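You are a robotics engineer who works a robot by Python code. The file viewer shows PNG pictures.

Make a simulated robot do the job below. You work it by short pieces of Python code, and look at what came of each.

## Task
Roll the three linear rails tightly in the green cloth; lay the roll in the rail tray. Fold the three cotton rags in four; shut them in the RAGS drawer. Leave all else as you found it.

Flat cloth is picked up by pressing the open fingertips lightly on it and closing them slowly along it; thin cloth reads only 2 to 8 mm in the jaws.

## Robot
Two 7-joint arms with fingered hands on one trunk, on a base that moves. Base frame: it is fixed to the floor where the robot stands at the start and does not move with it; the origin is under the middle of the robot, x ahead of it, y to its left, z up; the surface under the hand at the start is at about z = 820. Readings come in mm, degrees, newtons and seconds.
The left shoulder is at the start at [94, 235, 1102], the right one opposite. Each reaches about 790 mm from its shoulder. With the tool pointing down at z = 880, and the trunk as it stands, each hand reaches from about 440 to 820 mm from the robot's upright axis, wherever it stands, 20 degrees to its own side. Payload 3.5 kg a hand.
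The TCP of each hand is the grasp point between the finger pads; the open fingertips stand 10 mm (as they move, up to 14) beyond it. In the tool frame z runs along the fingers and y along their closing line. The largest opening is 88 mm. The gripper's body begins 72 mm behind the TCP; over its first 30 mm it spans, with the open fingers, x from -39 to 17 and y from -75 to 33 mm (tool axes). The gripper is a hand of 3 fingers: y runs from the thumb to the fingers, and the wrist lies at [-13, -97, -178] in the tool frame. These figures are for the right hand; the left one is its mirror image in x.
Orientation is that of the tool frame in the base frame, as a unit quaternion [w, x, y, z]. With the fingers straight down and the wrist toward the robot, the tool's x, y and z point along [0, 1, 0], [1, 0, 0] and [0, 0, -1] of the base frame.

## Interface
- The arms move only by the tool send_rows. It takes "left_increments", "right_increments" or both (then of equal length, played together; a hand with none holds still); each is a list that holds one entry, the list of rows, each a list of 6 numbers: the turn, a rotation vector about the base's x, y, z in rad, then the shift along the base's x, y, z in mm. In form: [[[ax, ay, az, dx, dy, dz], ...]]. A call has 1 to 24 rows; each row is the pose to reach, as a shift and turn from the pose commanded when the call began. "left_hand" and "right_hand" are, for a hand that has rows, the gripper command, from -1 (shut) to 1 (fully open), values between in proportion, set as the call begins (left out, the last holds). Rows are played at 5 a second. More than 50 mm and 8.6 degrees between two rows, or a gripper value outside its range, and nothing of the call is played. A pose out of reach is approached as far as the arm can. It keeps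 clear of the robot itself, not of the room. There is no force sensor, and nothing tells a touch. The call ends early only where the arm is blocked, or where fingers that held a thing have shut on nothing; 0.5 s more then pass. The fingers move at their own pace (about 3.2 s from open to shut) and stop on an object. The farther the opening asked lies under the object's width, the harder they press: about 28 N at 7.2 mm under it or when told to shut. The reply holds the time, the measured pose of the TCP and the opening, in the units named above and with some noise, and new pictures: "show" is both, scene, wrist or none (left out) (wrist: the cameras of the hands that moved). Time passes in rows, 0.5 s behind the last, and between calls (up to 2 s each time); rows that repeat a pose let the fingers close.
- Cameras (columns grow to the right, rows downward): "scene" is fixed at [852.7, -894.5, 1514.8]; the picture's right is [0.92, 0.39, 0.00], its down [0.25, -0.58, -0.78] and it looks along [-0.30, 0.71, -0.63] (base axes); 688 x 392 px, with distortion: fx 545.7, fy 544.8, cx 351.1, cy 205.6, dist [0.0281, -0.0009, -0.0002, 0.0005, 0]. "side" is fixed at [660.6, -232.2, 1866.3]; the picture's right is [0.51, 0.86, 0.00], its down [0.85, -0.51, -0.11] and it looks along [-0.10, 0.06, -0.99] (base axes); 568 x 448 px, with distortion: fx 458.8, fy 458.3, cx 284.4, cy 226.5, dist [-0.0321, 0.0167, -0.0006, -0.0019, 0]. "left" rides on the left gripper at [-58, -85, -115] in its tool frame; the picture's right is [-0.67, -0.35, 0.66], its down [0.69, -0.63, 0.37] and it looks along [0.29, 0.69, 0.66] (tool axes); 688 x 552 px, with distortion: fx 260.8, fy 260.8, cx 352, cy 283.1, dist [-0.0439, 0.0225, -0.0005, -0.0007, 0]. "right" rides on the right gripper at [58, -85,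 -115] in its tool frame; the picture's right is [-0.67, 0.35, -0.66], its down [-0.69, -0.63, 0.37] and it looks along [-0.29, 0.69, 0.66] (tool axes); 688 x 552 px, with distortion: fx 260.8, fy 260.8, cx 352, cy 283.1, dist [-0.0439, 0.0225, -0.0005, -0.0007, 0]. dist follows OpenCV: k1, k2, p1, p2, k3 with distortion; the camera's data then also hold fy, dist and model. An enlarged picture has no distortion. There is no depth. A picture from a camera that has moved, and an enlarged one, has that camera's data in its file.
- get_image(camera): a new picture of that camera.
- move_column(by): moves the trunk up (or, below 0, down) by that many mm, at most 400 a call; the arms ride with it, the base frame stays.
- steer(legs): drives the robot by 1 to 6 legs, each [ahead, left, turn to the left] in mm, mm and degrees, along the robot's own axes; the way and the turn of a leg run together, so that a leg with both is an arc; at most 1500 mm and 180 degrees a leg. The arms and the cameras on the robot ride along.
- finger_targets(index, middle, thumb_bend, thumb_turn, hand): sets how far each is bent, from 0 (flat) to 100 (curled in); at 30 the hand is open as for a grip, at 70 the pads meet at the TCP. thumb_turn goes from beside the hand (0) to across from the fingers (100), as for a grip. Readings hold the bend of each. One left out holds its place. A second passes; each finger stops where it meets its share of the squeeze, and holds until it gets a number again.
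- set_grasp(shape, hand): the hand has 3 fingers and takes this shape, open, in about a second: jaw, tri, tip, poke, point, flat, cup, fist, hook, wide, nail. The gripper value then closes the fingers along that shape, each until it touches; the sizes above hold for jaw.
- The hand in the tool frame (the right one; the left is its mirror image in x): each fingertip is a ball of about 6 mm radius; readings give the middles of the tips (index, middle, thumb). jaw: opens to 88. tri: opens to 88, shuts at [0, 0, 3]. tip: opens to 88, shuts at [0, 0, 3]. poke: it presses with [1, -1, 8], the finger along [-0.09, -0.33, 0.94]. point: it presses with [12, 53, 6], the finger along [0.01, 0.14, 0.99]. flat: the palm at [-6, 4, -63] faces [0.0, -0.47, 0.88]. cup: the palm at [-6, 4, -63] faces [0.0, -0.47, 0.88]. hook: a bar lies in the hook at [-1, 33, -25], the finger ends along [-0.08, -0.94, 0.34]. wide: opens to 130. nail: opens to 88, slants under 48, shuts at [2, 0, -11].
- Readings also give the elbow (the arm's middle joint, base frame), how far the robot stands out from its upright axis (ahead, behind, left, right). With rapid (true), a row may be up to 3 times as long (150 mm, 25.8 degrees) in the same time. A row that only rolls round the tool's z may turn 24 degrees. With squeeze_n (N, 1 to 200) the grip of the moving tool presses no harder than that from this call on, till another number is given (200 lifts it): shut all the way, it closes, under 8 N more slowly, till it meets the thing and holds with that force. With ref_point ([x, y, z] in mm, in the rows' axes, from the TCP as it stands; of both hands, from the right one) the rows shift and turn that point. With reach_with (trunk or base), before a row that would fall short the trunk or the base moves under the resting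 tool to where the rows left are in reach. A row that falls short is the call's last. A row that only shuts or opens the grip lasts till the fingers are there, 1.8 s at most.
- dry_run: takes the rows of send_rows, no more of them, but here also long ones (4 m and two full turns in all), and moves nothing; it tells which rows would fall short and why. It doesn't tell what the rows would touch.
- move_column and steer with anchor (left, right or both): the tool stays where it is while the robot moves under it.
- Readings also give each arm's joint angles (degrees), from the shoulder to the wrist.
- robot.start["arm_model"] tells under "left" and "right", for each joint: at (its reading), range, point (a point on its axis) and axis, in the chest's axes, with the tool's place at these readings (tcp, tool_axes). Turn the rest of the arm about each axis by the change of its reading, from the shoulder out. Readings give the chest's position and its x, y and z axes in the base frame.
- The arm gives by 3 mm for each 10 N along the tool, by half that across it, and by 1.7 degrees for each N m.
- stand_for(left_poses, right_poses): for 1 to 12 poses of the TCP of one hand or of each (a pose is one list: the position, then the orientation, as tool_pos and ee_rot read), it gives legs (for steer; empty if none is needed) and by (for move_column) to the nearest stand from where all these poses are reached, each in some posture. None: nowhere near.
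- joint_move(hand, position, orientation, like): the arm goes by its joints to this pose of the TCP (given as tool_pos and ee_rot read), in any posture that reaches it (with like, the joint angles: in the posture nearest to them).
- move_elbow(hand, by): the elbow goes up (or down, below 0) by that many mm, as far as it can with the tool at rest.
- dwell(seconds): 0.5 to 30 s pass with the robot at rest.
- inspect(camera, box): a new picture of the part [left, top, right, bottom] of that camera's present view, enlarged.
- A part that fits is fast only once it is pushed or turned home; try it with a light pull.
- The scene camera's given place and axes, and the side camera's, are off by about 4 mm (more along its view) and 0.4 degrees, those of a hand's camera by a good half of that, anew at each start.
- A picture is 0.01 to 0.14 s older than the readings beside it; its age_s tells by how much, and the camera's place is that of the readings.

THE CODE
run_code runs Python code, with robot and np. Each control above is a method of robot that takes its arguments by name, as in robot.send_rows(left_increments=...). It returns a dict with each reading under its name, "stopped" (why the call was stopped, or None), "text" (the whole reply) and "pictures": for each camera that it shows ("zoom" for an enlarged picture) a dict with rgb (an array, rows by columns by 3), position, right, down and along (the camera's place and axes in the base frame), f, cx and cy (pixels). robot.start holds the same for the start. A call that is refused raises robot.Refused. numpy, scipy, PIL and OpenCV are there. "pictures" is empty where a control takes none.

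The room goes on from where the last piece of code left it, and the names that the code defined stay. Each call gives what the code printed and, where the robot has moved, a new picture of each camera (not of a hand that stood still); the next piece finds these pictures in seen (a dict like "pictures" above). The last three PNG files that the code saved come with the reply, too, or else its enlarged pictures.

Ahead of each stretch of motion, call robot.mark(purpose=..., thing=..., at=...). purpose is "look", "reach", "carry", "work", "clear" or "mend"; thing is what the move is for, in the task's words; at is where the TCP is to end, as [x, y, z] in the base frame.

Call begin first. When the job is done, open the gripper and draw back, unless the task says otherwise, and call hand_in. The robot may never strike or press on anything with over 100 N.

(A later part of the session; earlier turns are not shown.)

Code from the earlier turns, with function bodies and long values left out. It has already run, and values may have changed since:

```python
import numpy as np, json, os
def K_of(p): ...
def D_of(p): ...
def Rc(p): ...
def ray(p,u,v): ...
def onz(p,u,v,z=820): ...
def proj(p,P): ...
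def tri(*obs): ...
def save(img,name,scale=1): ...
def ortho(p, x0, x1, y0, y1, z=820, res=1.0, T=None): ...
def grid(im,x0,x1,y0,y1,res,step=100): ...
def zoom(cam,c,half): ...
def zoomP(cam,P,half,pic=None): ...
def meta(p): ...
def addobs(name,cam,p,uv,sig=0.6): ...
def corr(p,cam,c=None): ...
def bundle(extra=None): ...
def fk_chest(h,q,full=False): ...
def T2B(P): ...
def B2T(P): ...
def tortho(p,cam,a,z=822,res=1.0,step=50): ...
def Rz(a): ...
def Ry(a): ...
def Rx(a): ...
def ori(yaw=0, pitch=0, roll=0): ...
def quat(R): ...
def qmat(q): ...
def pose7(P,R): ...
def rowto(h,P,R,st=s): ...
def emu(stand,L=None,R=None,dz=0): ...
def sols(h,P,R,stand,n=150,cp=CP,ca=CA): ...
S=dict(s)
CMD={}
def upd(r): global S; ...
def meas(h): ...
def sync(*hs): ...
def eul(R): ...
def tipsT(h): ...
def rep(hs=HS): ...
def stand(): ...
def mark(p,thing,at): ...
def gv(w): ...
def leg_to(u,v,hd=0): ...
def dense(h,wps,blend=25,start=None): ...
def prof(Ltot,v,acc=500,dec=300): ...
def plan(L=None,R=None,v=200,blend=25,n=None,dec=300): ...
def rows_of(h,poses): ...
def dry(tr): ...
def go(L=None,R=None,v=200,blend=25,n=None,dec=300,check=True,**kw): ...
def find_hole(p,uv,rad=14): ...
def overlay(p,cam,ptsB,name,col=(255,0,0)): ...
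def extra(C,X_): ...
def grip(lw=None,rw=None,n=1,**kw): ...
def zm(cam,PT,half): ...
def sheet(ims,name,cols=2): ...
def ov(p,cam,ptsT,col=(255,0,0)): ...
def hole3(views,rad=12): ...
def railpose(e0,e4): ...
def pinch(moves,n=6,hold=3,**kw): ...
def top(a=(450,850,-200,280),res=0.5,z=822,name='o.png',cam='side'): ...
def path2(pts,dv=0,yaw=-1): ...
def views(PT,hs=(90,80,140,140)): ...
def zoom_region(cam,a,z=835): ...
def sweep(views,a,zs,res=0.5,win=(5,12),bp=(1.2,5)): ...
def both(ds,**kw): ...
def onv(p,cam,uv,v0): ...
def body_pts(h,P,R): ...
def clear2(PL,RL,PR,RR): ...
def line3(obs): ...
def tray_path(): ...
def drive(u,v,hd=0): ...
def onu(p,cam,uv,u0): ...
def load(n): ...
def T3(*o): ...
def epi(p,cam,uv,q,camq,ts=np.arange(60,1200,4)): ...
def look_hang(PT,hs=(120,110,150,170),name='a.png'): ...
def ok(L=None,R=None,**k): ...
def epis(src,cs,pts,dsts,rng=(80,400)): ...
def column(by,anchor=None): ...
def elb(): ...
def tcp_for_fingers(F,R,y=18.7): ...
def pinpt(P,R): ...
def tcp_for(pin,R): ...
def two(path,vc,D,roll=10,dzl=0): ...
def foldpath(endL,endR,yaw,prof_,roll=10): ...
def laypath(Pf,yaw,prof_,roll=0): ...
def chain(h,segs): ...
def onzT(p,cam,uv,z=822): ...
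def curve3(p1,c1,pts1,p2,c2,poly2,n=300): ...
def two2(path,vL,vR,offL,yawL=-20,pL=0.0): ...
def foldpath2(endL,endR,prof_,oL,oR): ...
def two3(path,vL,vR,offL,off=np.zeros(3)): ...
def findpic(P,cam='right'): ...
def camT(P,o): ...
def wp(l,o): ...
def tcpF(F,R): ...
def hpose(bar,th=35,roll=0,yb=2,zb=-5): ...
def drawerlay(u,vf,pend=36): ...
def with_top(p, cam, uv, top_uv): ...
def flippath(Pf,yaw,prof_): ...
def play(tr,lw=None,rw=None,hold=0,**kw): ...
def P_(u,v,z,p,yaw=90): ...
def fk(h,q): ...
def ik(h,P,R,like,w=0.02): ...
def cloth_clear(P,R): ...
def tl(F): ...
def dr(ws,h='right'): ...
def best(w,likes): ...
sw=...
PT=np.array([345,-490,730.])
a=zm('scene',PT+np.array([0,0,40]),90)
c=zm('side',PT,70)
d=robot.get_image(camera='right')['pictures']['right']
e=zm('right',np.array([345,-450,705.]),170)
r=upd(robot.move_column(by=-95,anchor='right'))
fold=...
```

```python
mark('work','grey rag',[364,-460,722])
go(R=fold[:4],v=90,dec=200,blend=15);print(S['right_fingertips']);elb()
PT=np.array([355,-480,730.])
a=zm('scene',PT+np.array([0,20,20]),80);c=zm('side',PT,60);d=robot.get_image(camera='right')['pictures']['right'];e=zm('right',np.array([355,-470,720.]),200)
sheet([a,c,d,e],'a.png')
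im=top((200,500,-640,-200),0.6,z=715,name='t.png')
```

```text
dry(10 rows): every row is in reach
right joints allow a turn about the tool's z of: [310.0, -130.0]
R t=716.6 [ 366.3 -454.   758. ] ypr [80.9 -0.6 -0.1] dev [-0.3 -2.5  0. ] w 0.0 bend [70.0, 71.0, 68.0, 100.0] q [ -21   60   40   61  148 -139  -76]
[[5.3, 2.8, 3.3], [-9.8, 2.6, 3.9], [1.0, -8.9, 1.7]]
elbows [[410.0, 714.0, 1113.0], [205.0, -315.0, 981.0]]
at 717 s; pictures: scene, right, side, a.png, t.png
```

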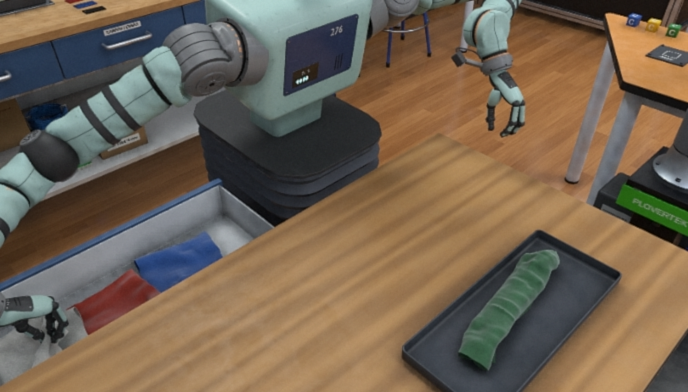

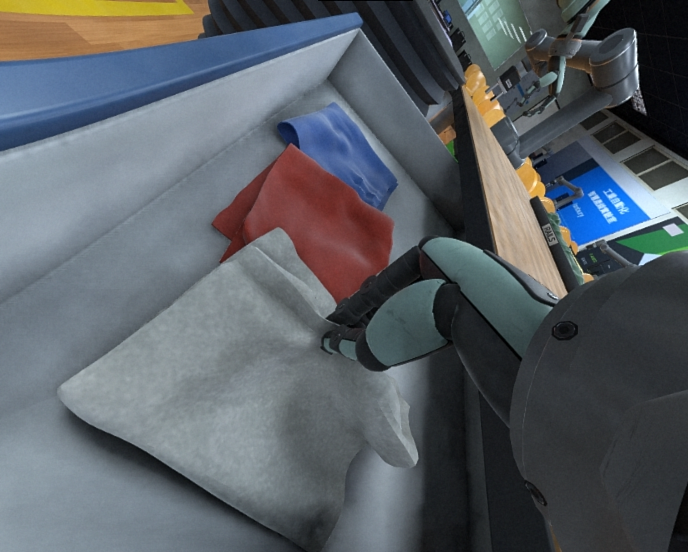

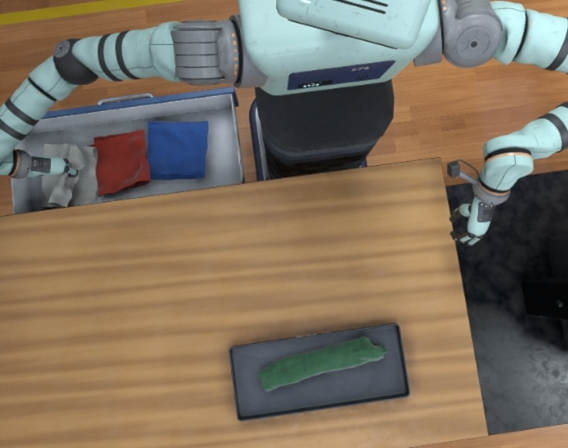

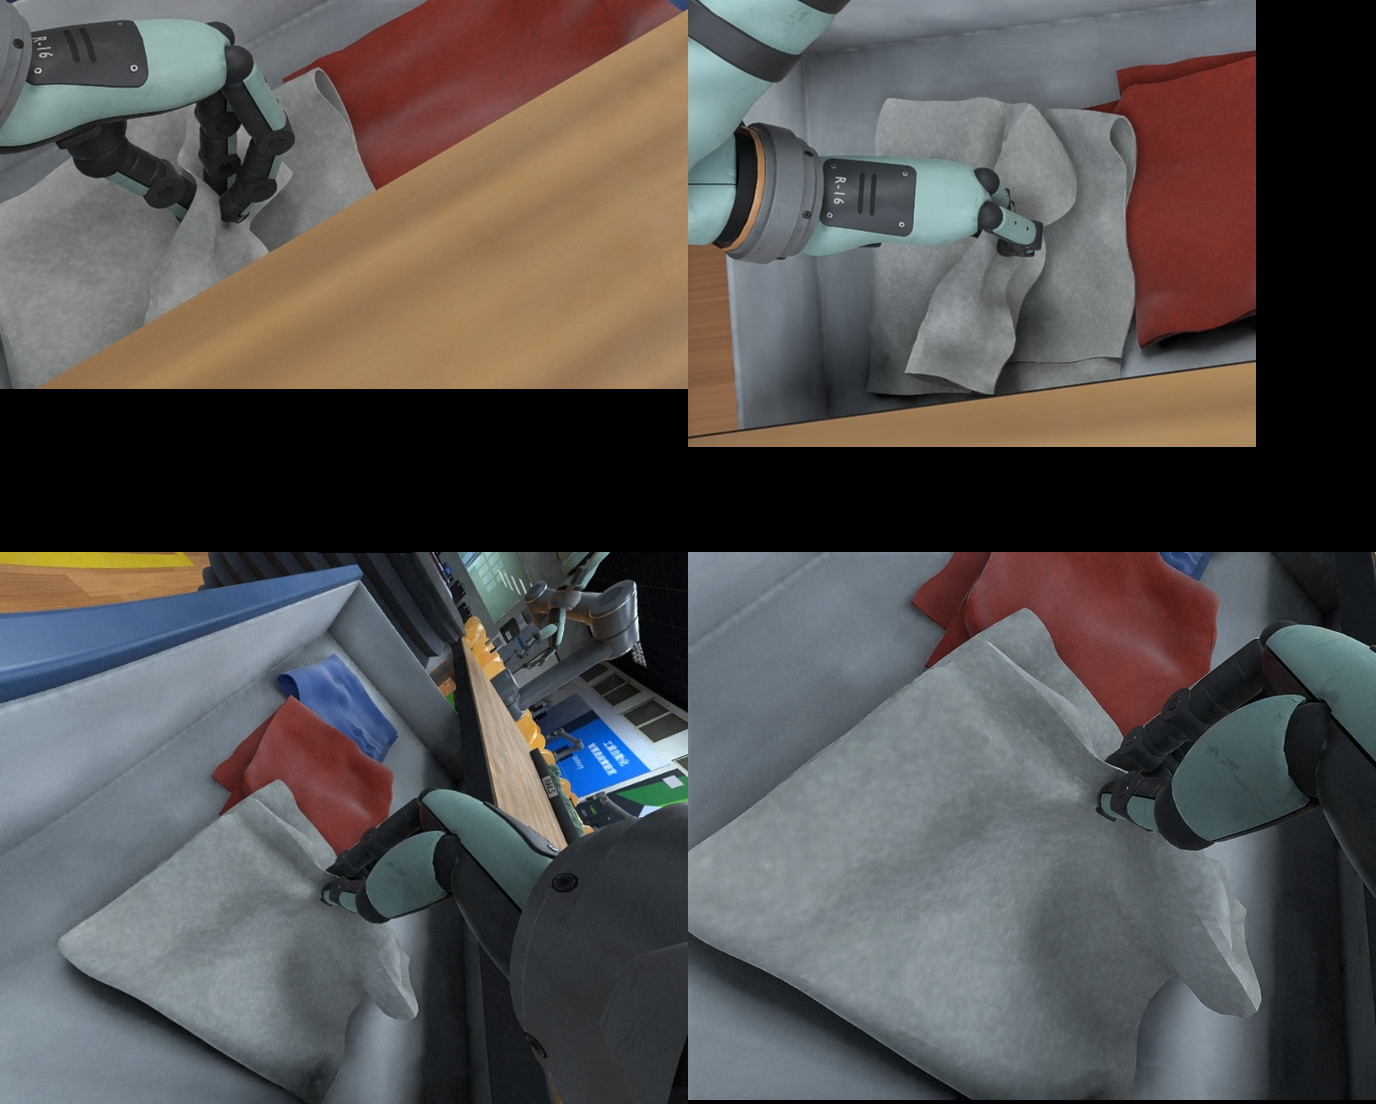

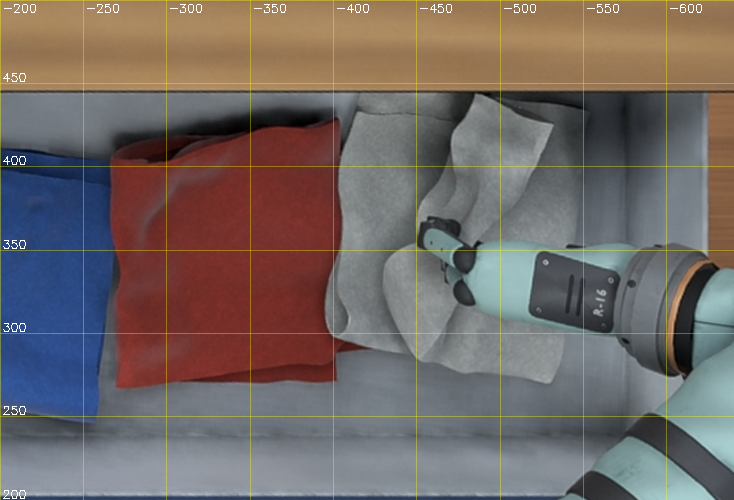

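```python
go(R=[P_(365,-459,730,-0.3,81),P_(365,-461,710,-0.3,81)],v=45,dec=120,blend=10);print(tipsT('right'))
PT=np.array([355,-470,715.])
a=zm('scene',PT+np.array([0,20,20]),70);c=zm('side',PT,55);d=robot.get_image(camera='right')['pictures']['right'];e=zm('right',np.array([360,-460,715.]),200)
sheet([a,c,d,e],'a.png')
```

```text
dry(7 rows): every row is in reach
right joints allow a turn about the tool's z of: [310.0, -120.0]
R t=718.3 [ 365.4 -459.3  714.9] ypr [80.9 -0.6 -0.2] dev [-0.2 -1.8  1.9] w 0.0 bend [70.0, 71.0, 68.0, 100.0] q [ -13   57   38   51  139 -138  -84]
[[ 360.58  -455.674  711.616]
 [ 375.101 -456.072  711.181]
 [ 362.967 -467.924  713.097]]
at 718 s; pictures: scene, right, side, a.png
```

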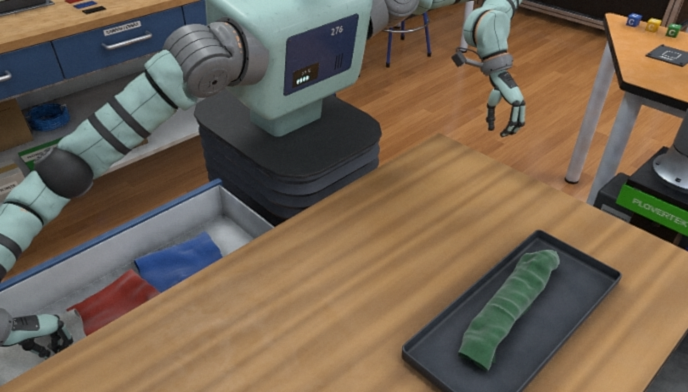

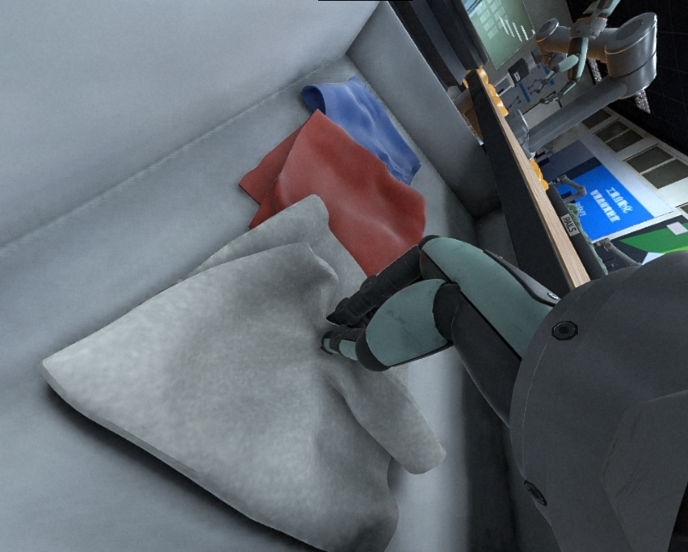

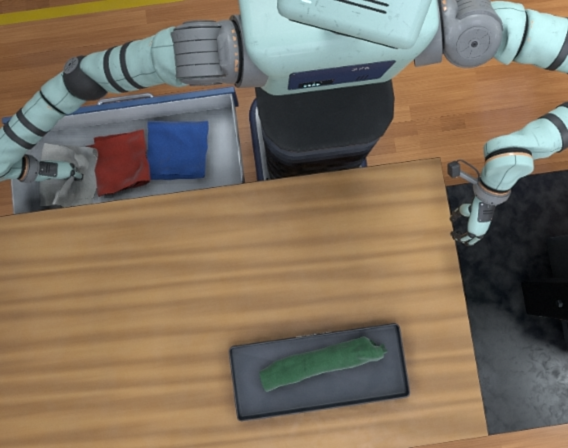

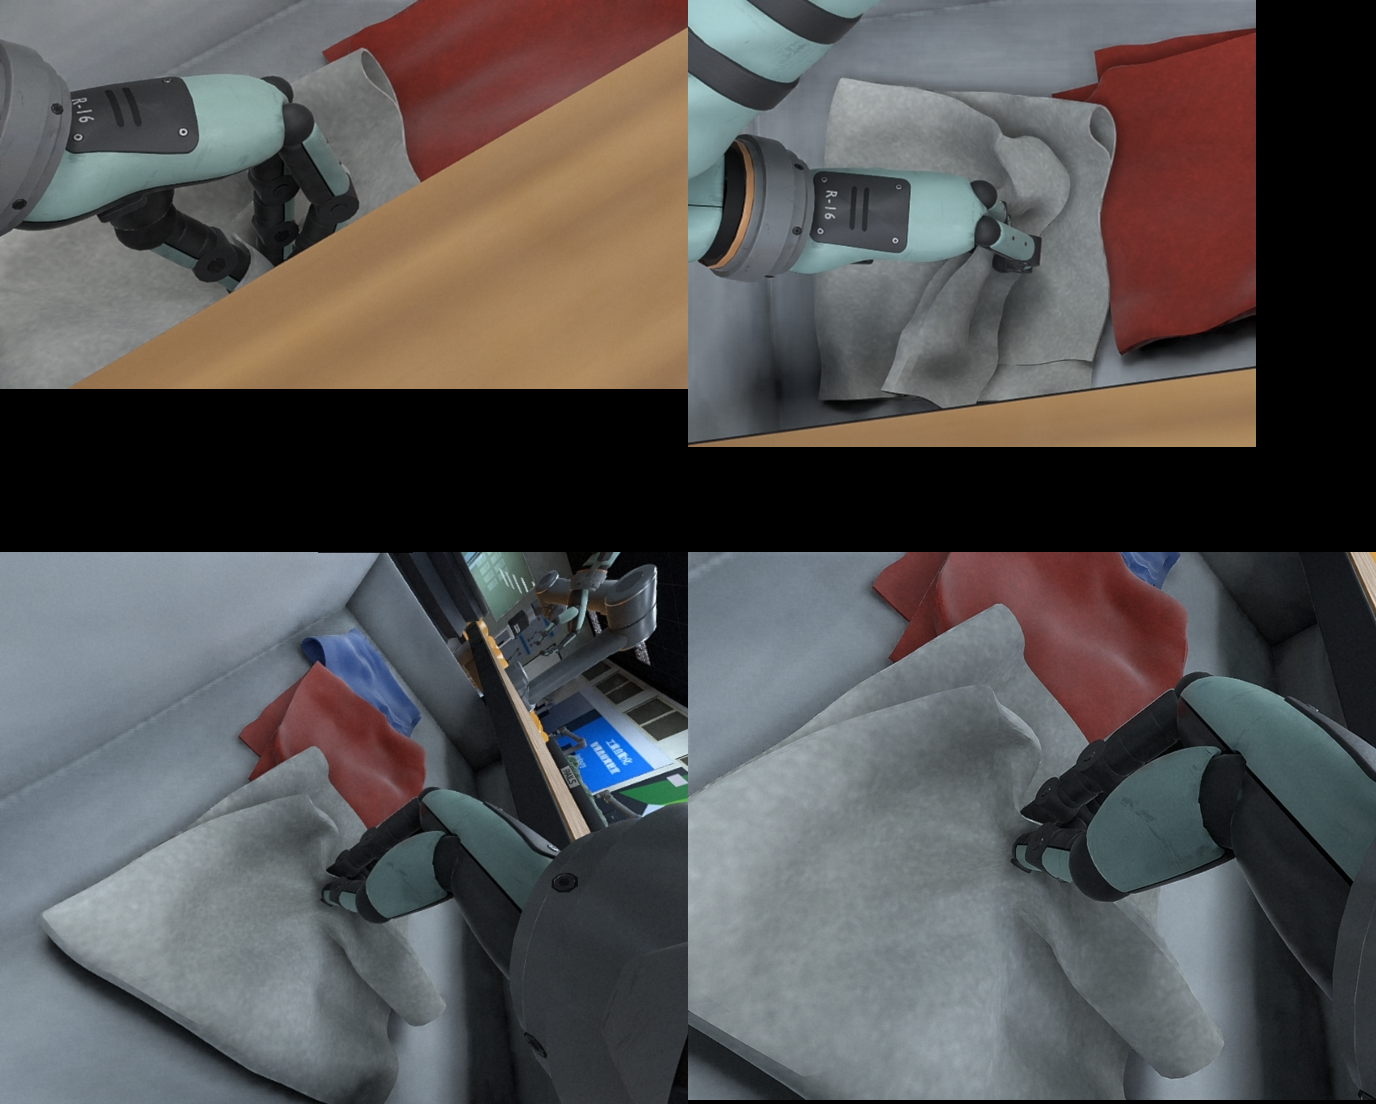

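```python
P,R=CMD['right'];yv=R[:,1].copy();yv[2]=0
tr={'right':[(P+yv*22*k/8+np.array([0,0,0.3*k/8]),R) for k in range(1,9)]}
play(tr,rw=44,hold=1);print(tipsT('right'))
PT=np.array([355,-460,715.])
a=zm('scene',PT+np.array([0,20,20]),70);c=zm('side',PT,55);d=robot.get_image(camera='right')['pictures']['right'];e=zm('right',np.array([360,-450,715.]),200)
sheet([a,c,d,e],'a.png')
```

```text
right joints allow a turn about the tool's z of: [310.0, -120.0]
R t=720.5 [ 368.5 -438.9  713.3] ypr [80.9 -0.8 -0.1] dev [-0.5 -3.  -0. ] w 16.4 bend [68.0, 65.0, 62.0, 100.0] q [ -16   54   40   60  139 -138  -79]
[[ 365.046 -427.135  711.732]
 [ 379.928 -427.799  711.791]
 [ 365.19  -450.87   712.533]]
at 720 s; pictures: scene, right, side, a.png
```

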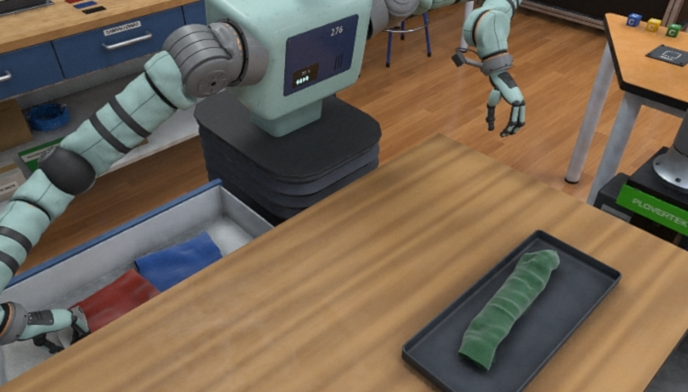

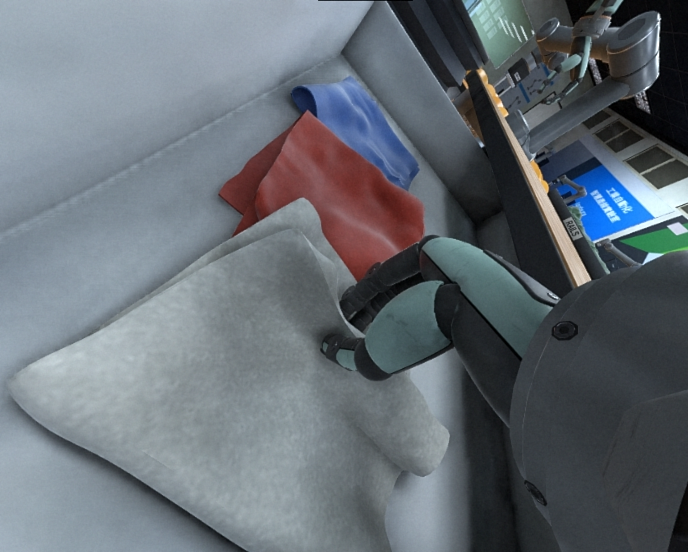

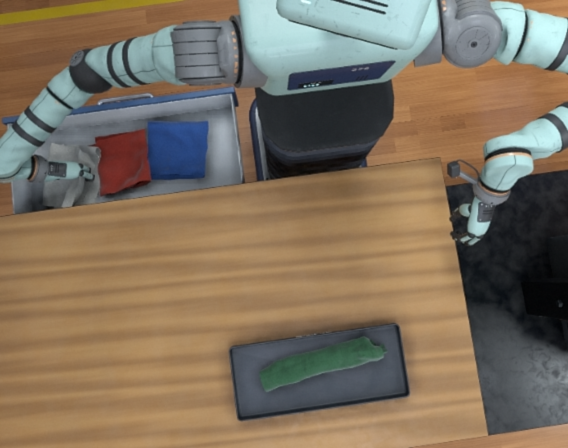

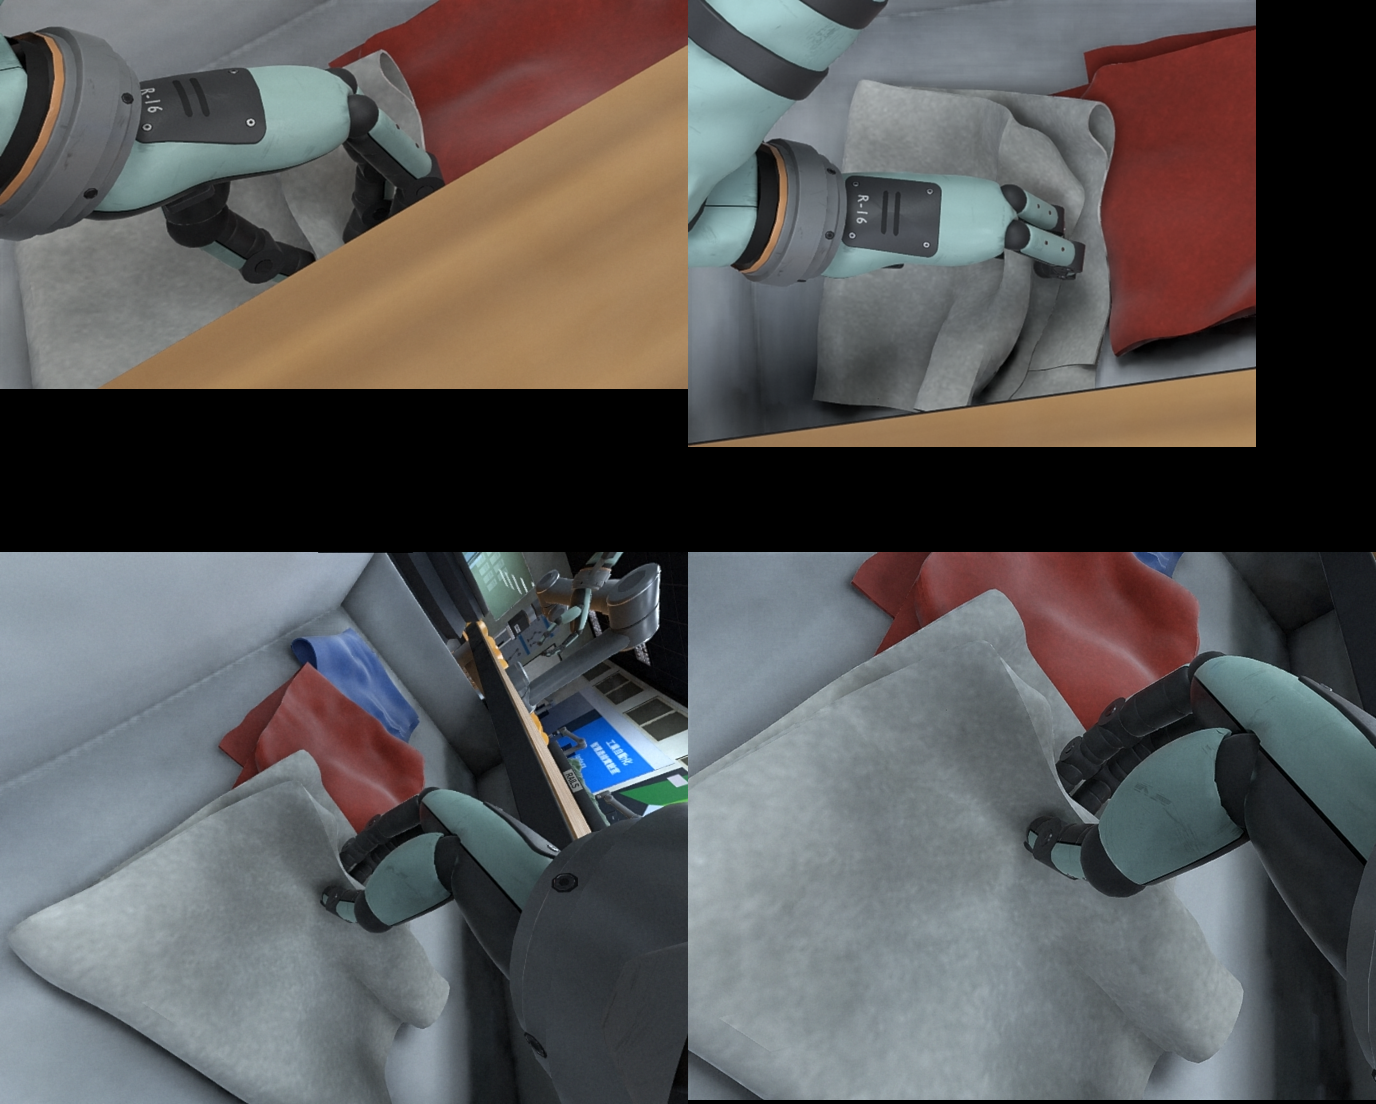

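```python
P,R=CMD['right']
tr={'right':[(P+np.array([0,0,2.5*k/4]),R) for k in range(1,5)]}
play(tr,hold=3);print(tipsT('right'),S['right_fingertips'])
PT=np.array([355,-460,715.])
a=zm('scene',PT+np.array([0,20,20]),70);c=zm('side',PT,55);d=robot.get_image(camera='right')['pictures']['right'];e=zm('right',np.array([360,-450,715.]),200)
sheet([a,c,d,e],'a.png')
```

```text
right joints allow a turn about the tool's z of: [310.0, -120.0]
R t=722.0 [ 368.  -438.   715.6] ypr [80.9 -0.8 -0.1] dev [-0.9 -2.1 -0.2] w 14.3 bend [65.0, 66.0, 62.0, 100.0] q [ -16   54   40   61  140 -137  -78]
[[ 364.601 -426.039  712.735]
 [ 378.396 -428.445  712.167]
 [ 365.766 -452.878  713.801]] [[5.3, 11.2, 3.0], [-8.7, 11.0, 3.6], [-0.1, -15.1, 1.6]]
at 722 s; pictures: scene, side, a.png
```

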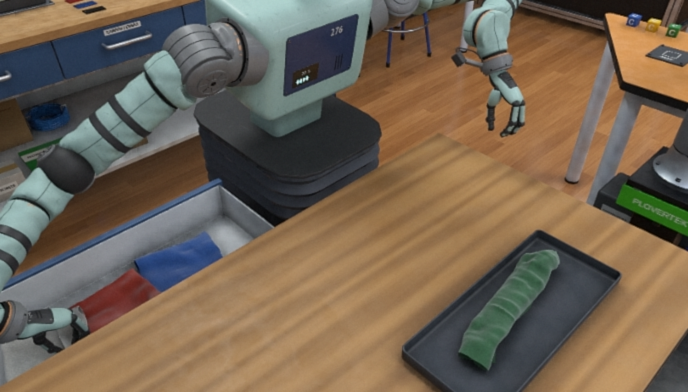

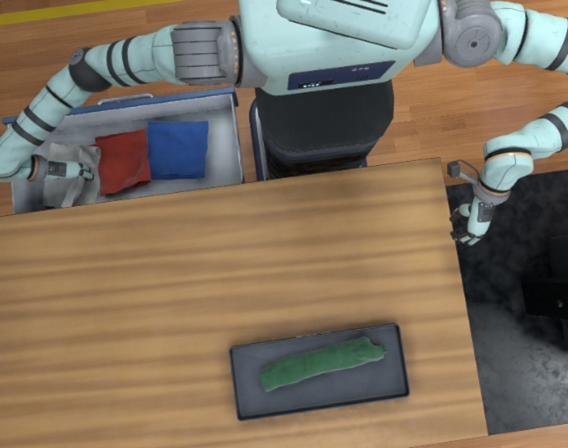

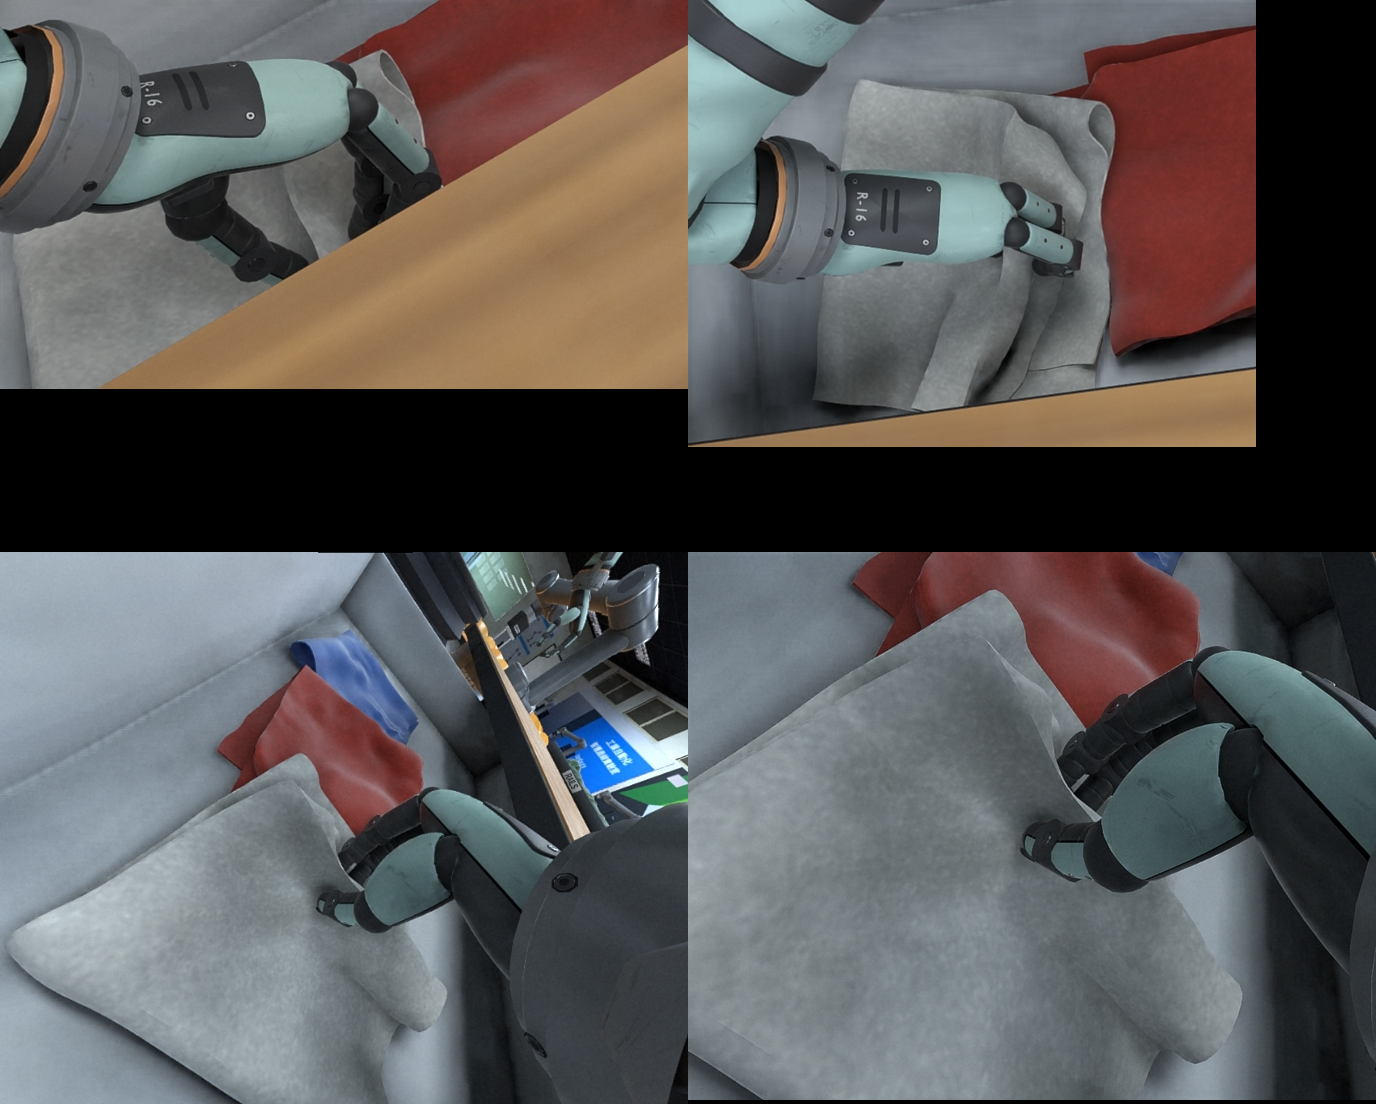

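```python
grip(rw=48,n=7);print(tipsT('right'),S['right_fingertips'])
PT=np.array([355,-460,715.])
a=zm('scene',PT+np.array([0,20,20]),70);c=zm('side',PT,55);d=robot.get_image(camera='right')['pictures']['right'];e=zm('right',np.array([360,-450,715.]),200)
sheet([a,c,d,e],'a.png')
```

```text
right joints allow a turn about the tool's z of: [310.0, -120.0]
R t=724.4 [ 368.1 -438.1  715.6] ypr [80.9 -0.8 -0.1] dev [-0.9 -2.2 -0.2] w 46.5 bend [48.0, 48.0, 50.0, 100.0] q [ -16   54   40   61  140 -137  -78]
[[ 367.955 -408.623  711.871]
 [ 381.885 -410.16   712.915]
 [ 363.41  -469.189  713.185]] [[4.8, 29.0, 4.1], [-9.2, 29.7, 3.1], [-0.3, -31.5, 2.0]]
at 724 s; pictures: scene, right, side, a.png
```

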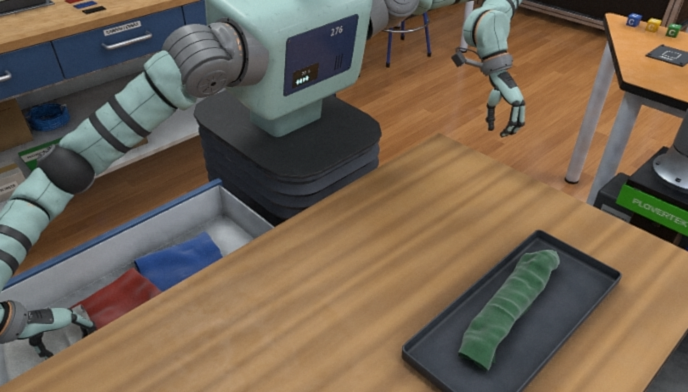

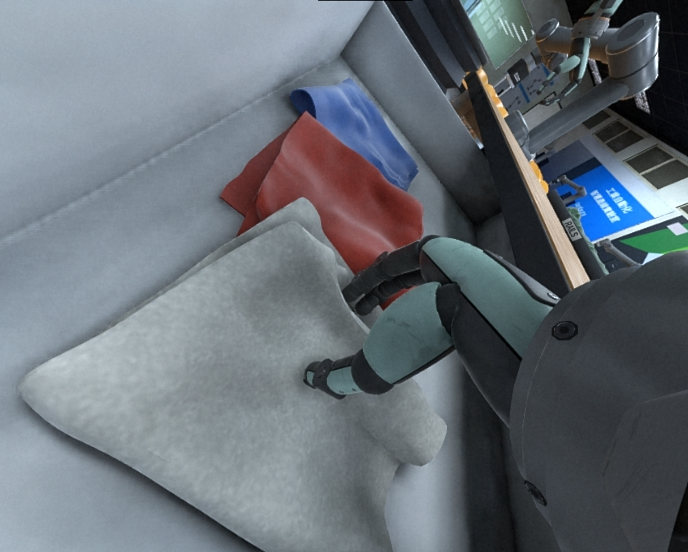

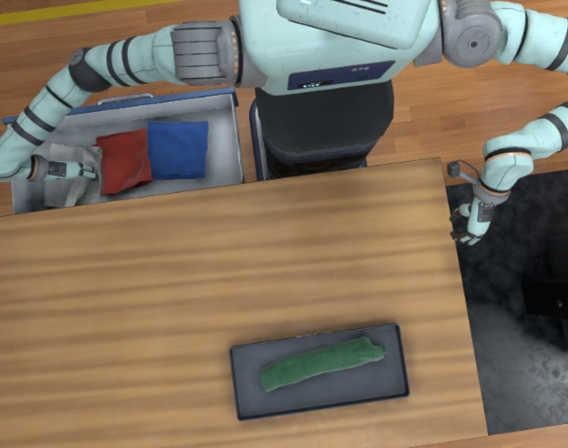

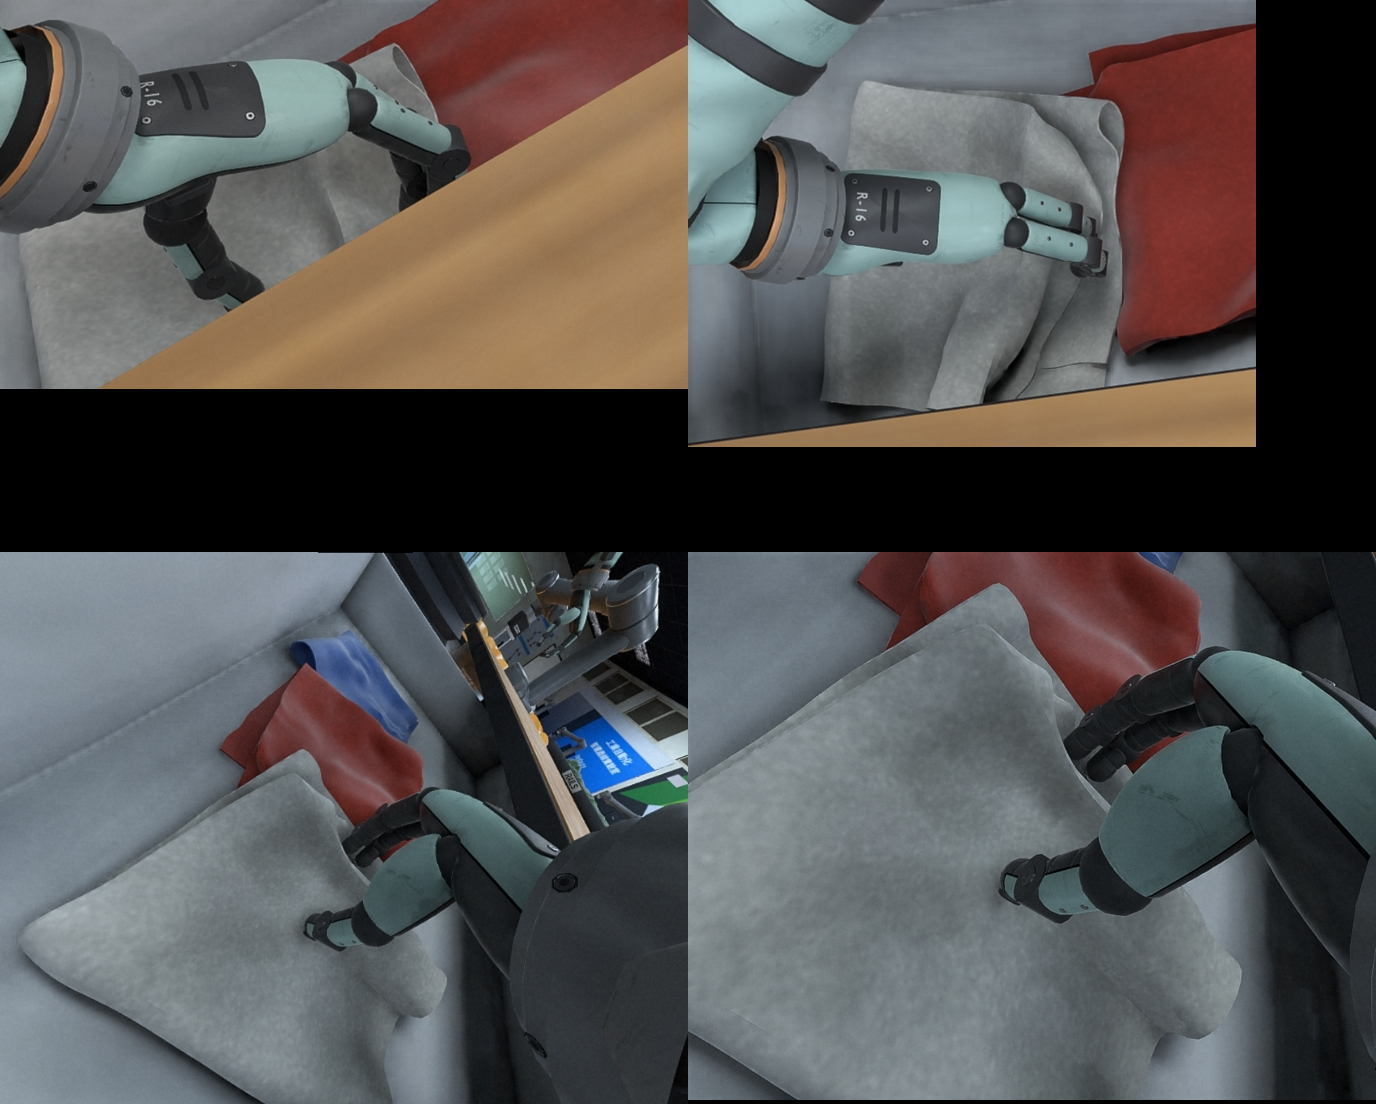

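```python
P,R=CMD['right']
Rw=[(P+np.array([0,0,60]),R),(np.array([335,-425,850.]),ori(75,8,0)),(np.array([315,-415,885.]),ori(65,14,0))]
assert ok(R=Rw,v=140)
mark('clear','grey rag',[315,-415,885])
go(R=Rw,v=140);elb()
PT=np.array([365,-460,715.])
a=zm('scene',PT+np.array([0,20,20]),70);c=zm('side',PT,55);d=robot.get_image(camera='right')['pictures']['right'];e=zm('right',np.array([370,-455,715.]),130)
sheet([a,c,d,e],'a.png')
im=top((200,500,-640,-200),0.6,z=715,name='t.png')
```

```text
dry(10 rows): every row is in reach
right joints allow a turn about the tool's z of: [330.0, -170.0]
R t=727.5 [ 314.6 -417.3  884.7] ypr [65.  13.7 -0. ] dev [-0.4 -2.3 -0.3] w 46.9 bend [48.0, 48.0, 50.0, 100.0] q [ -51   53   66   99  148 -126  -53]
elbows [[410.0, 714.0, 1113.0], [90.0, -279.0, 1052.0]]
at 727 s; pictures: scene, right, side, a.png, t.png
```

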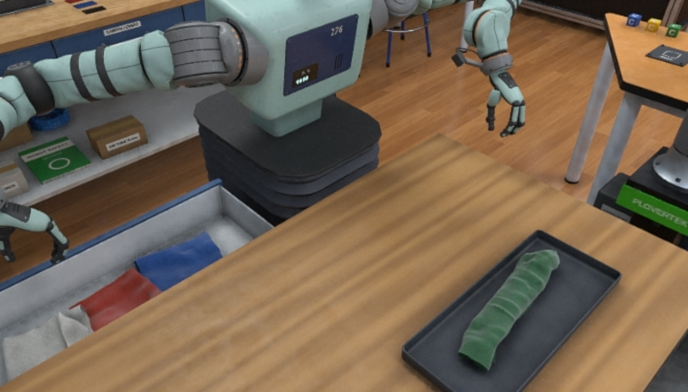

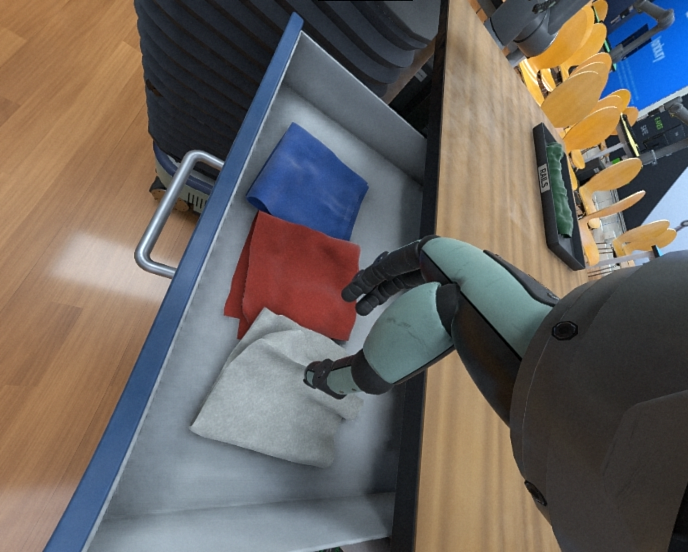

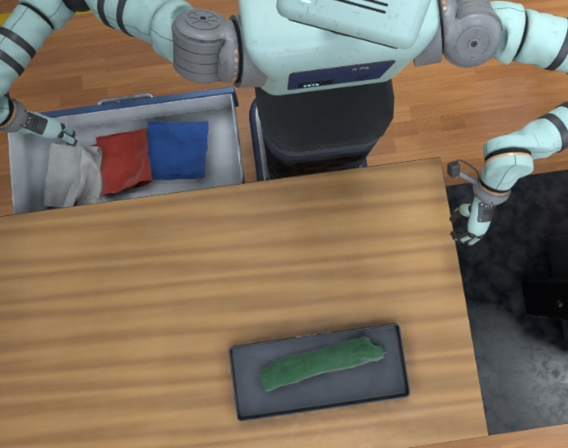

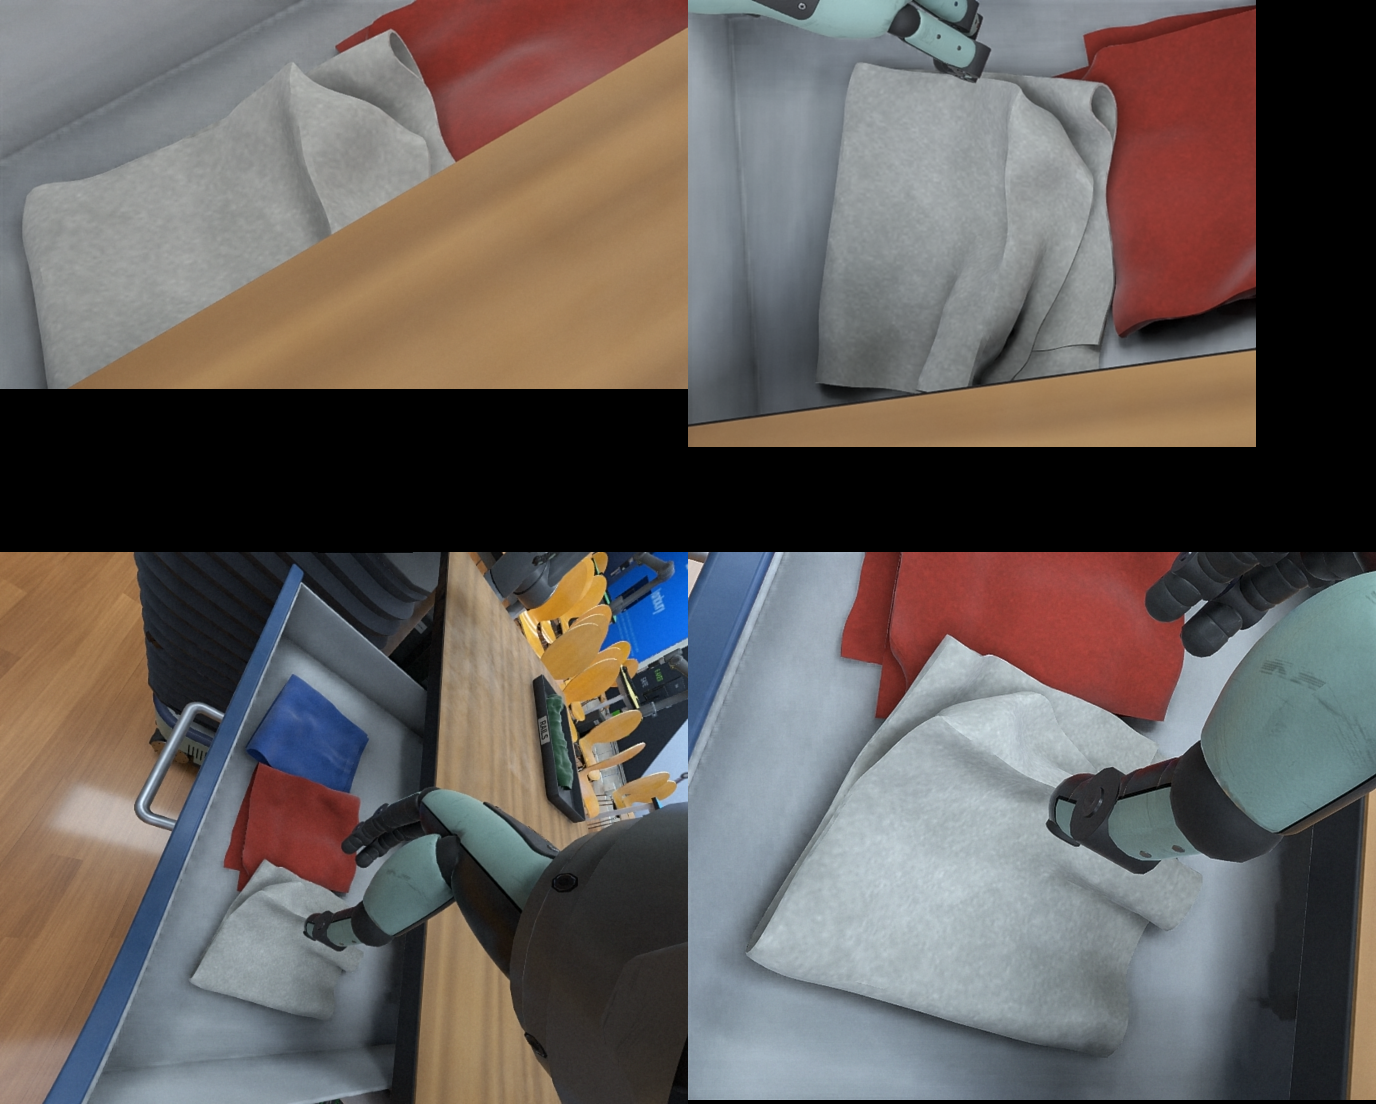

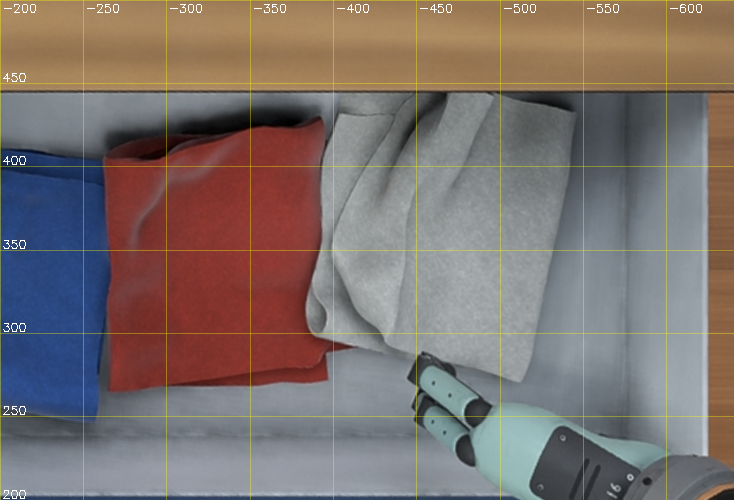

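```python
PT=np.array([425,-455,720.])
c=zm('side',PT,28);e=zm('right',PT,60);a=zm('scene',np.array([330,-430,730.]),40);f=zm('right',np.array([330,-425,730.]),60)
sheet([a,c,f,e],'a.png')
```

```text
at 727 s; pictures: a.png
```

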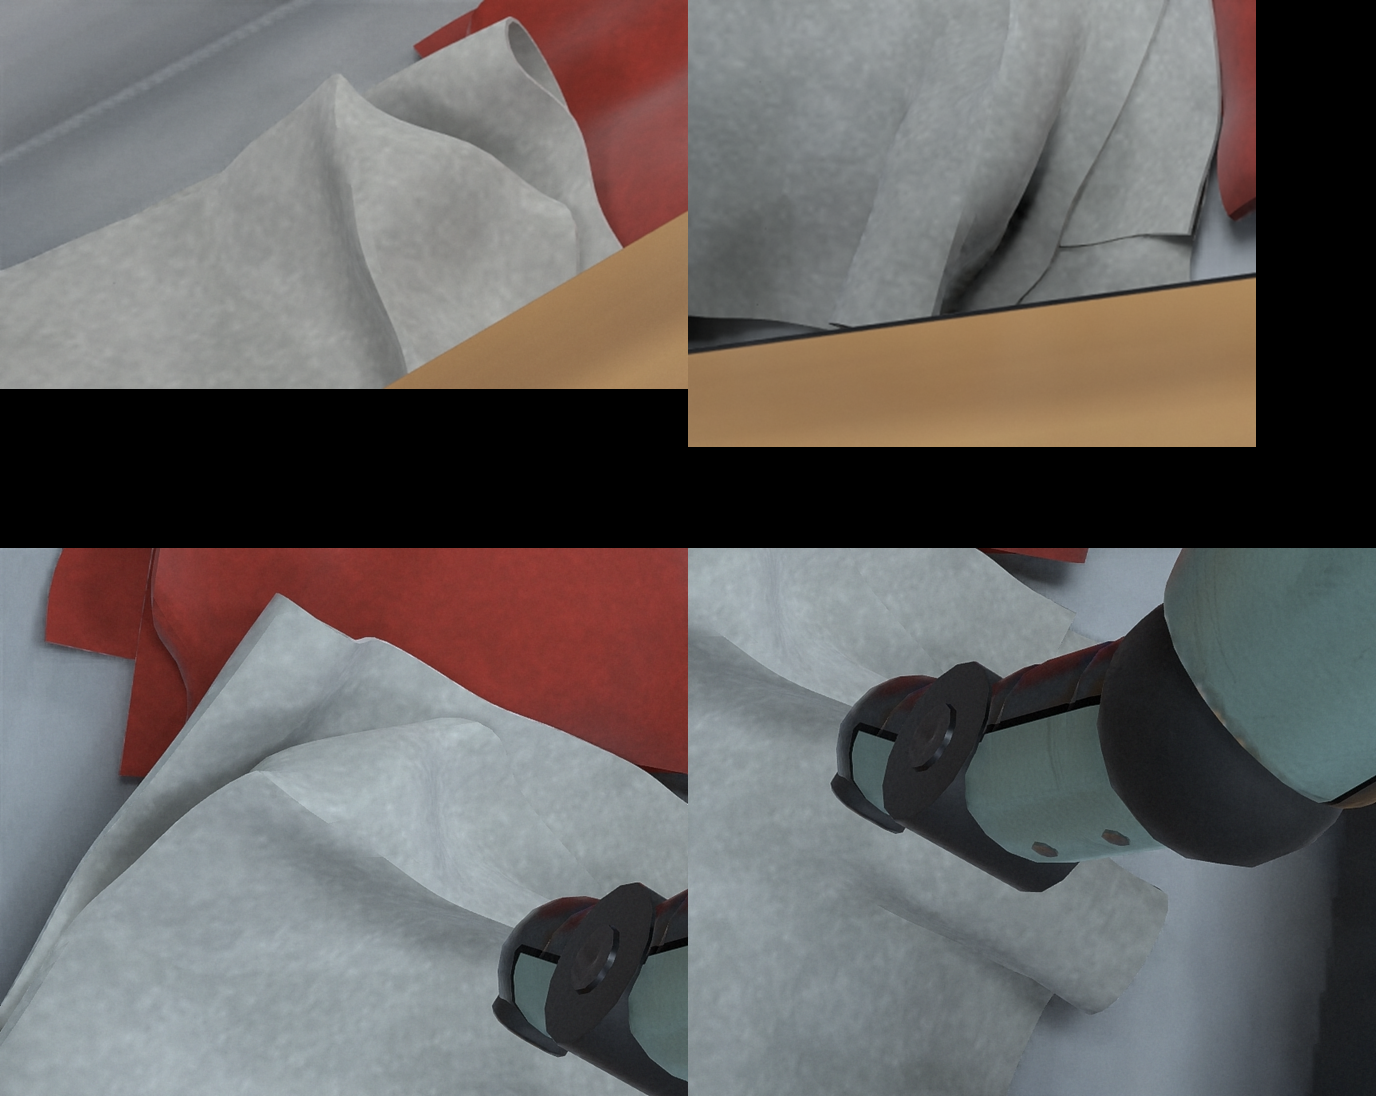

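```python
print(T3((a,'scene',(339,73)),(f,'right',(255,224))))
print(T3((c,'side',(144,325)),(e,'right',(412,465))))
print('lower corner',T3((c,'side',(503,234)),(e,'right',(388,63))))
for uv in[(372,247),(332,303),(390,185),(430,100),(340,210),(300,255),(270,295)]: print(uv,np.round(onzT(c,'side',uv,709)))
RF=ori(82,18,-12);Fi=np.array([5,29.6,3.2])
def tf(F,R=RF): return (np.array(F,float)-R@Fi,R)
path=[tf([405,-440,800]),tf([431,-449,750]),tf([431,-450,710.3]),tf([436,-410,710.8]),tf([430,-408,760]),tf([380,-400,860])]
print(dr(path))
P,R=path[3]
box=np.array([[x,y,z] for x in(-39,17) for y in(-75,33) for z in(-72,-102)])
print(np.round(P+box@R.T))
print('thumb',P+R@np.array([0,-31,2]),'middle',P+R@np.array([-9,29.6,3]),'wrist',P+R@np.array([-13,-97,-178]))
save(ov(c,'side',np.array([[431,-450,709],[436,-410,709]])),'b.png')
```

```text
(array([ 306.4, -420. ,  741.2]), array([0.6, 0.6]))
(array([ 446.3, -491.3,  725.8]), array([1., 1.]))
lower corner (array([ 431.9, -405.3,  710.1]), array([0.7, 0.7]))
(372, 247) [ 430. -439.  709.]
(332, 303) [ 443. -450.  709.]
(390, 185) [ 415. -433.  709.]
(430, 100) [ 394. -420.  709.]
(340, 210) [ 419. -446.  709.]
(300, 255) [ 430. -457.  709.]
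(270, 295) [ 439. -466.  709.]
every row is in reach
[[ 453. -487.  822.]
 [ 448. -477.  850.]
 [ 467. -385.  788.]
 [ 462. -375.  816.]
 [ 398. -483.  811.]
 [ 393. -473.  839.]
 [ 412. -381.  777.]
 [ 407. -371.  805.]]
thumb [ 432.67  -467.042  731.631] middle [ 449.653 -410.949  713.754] wrist [ 407.155 -471.057  922.046]
at 727 s; pictures: scene, side, b.png
```

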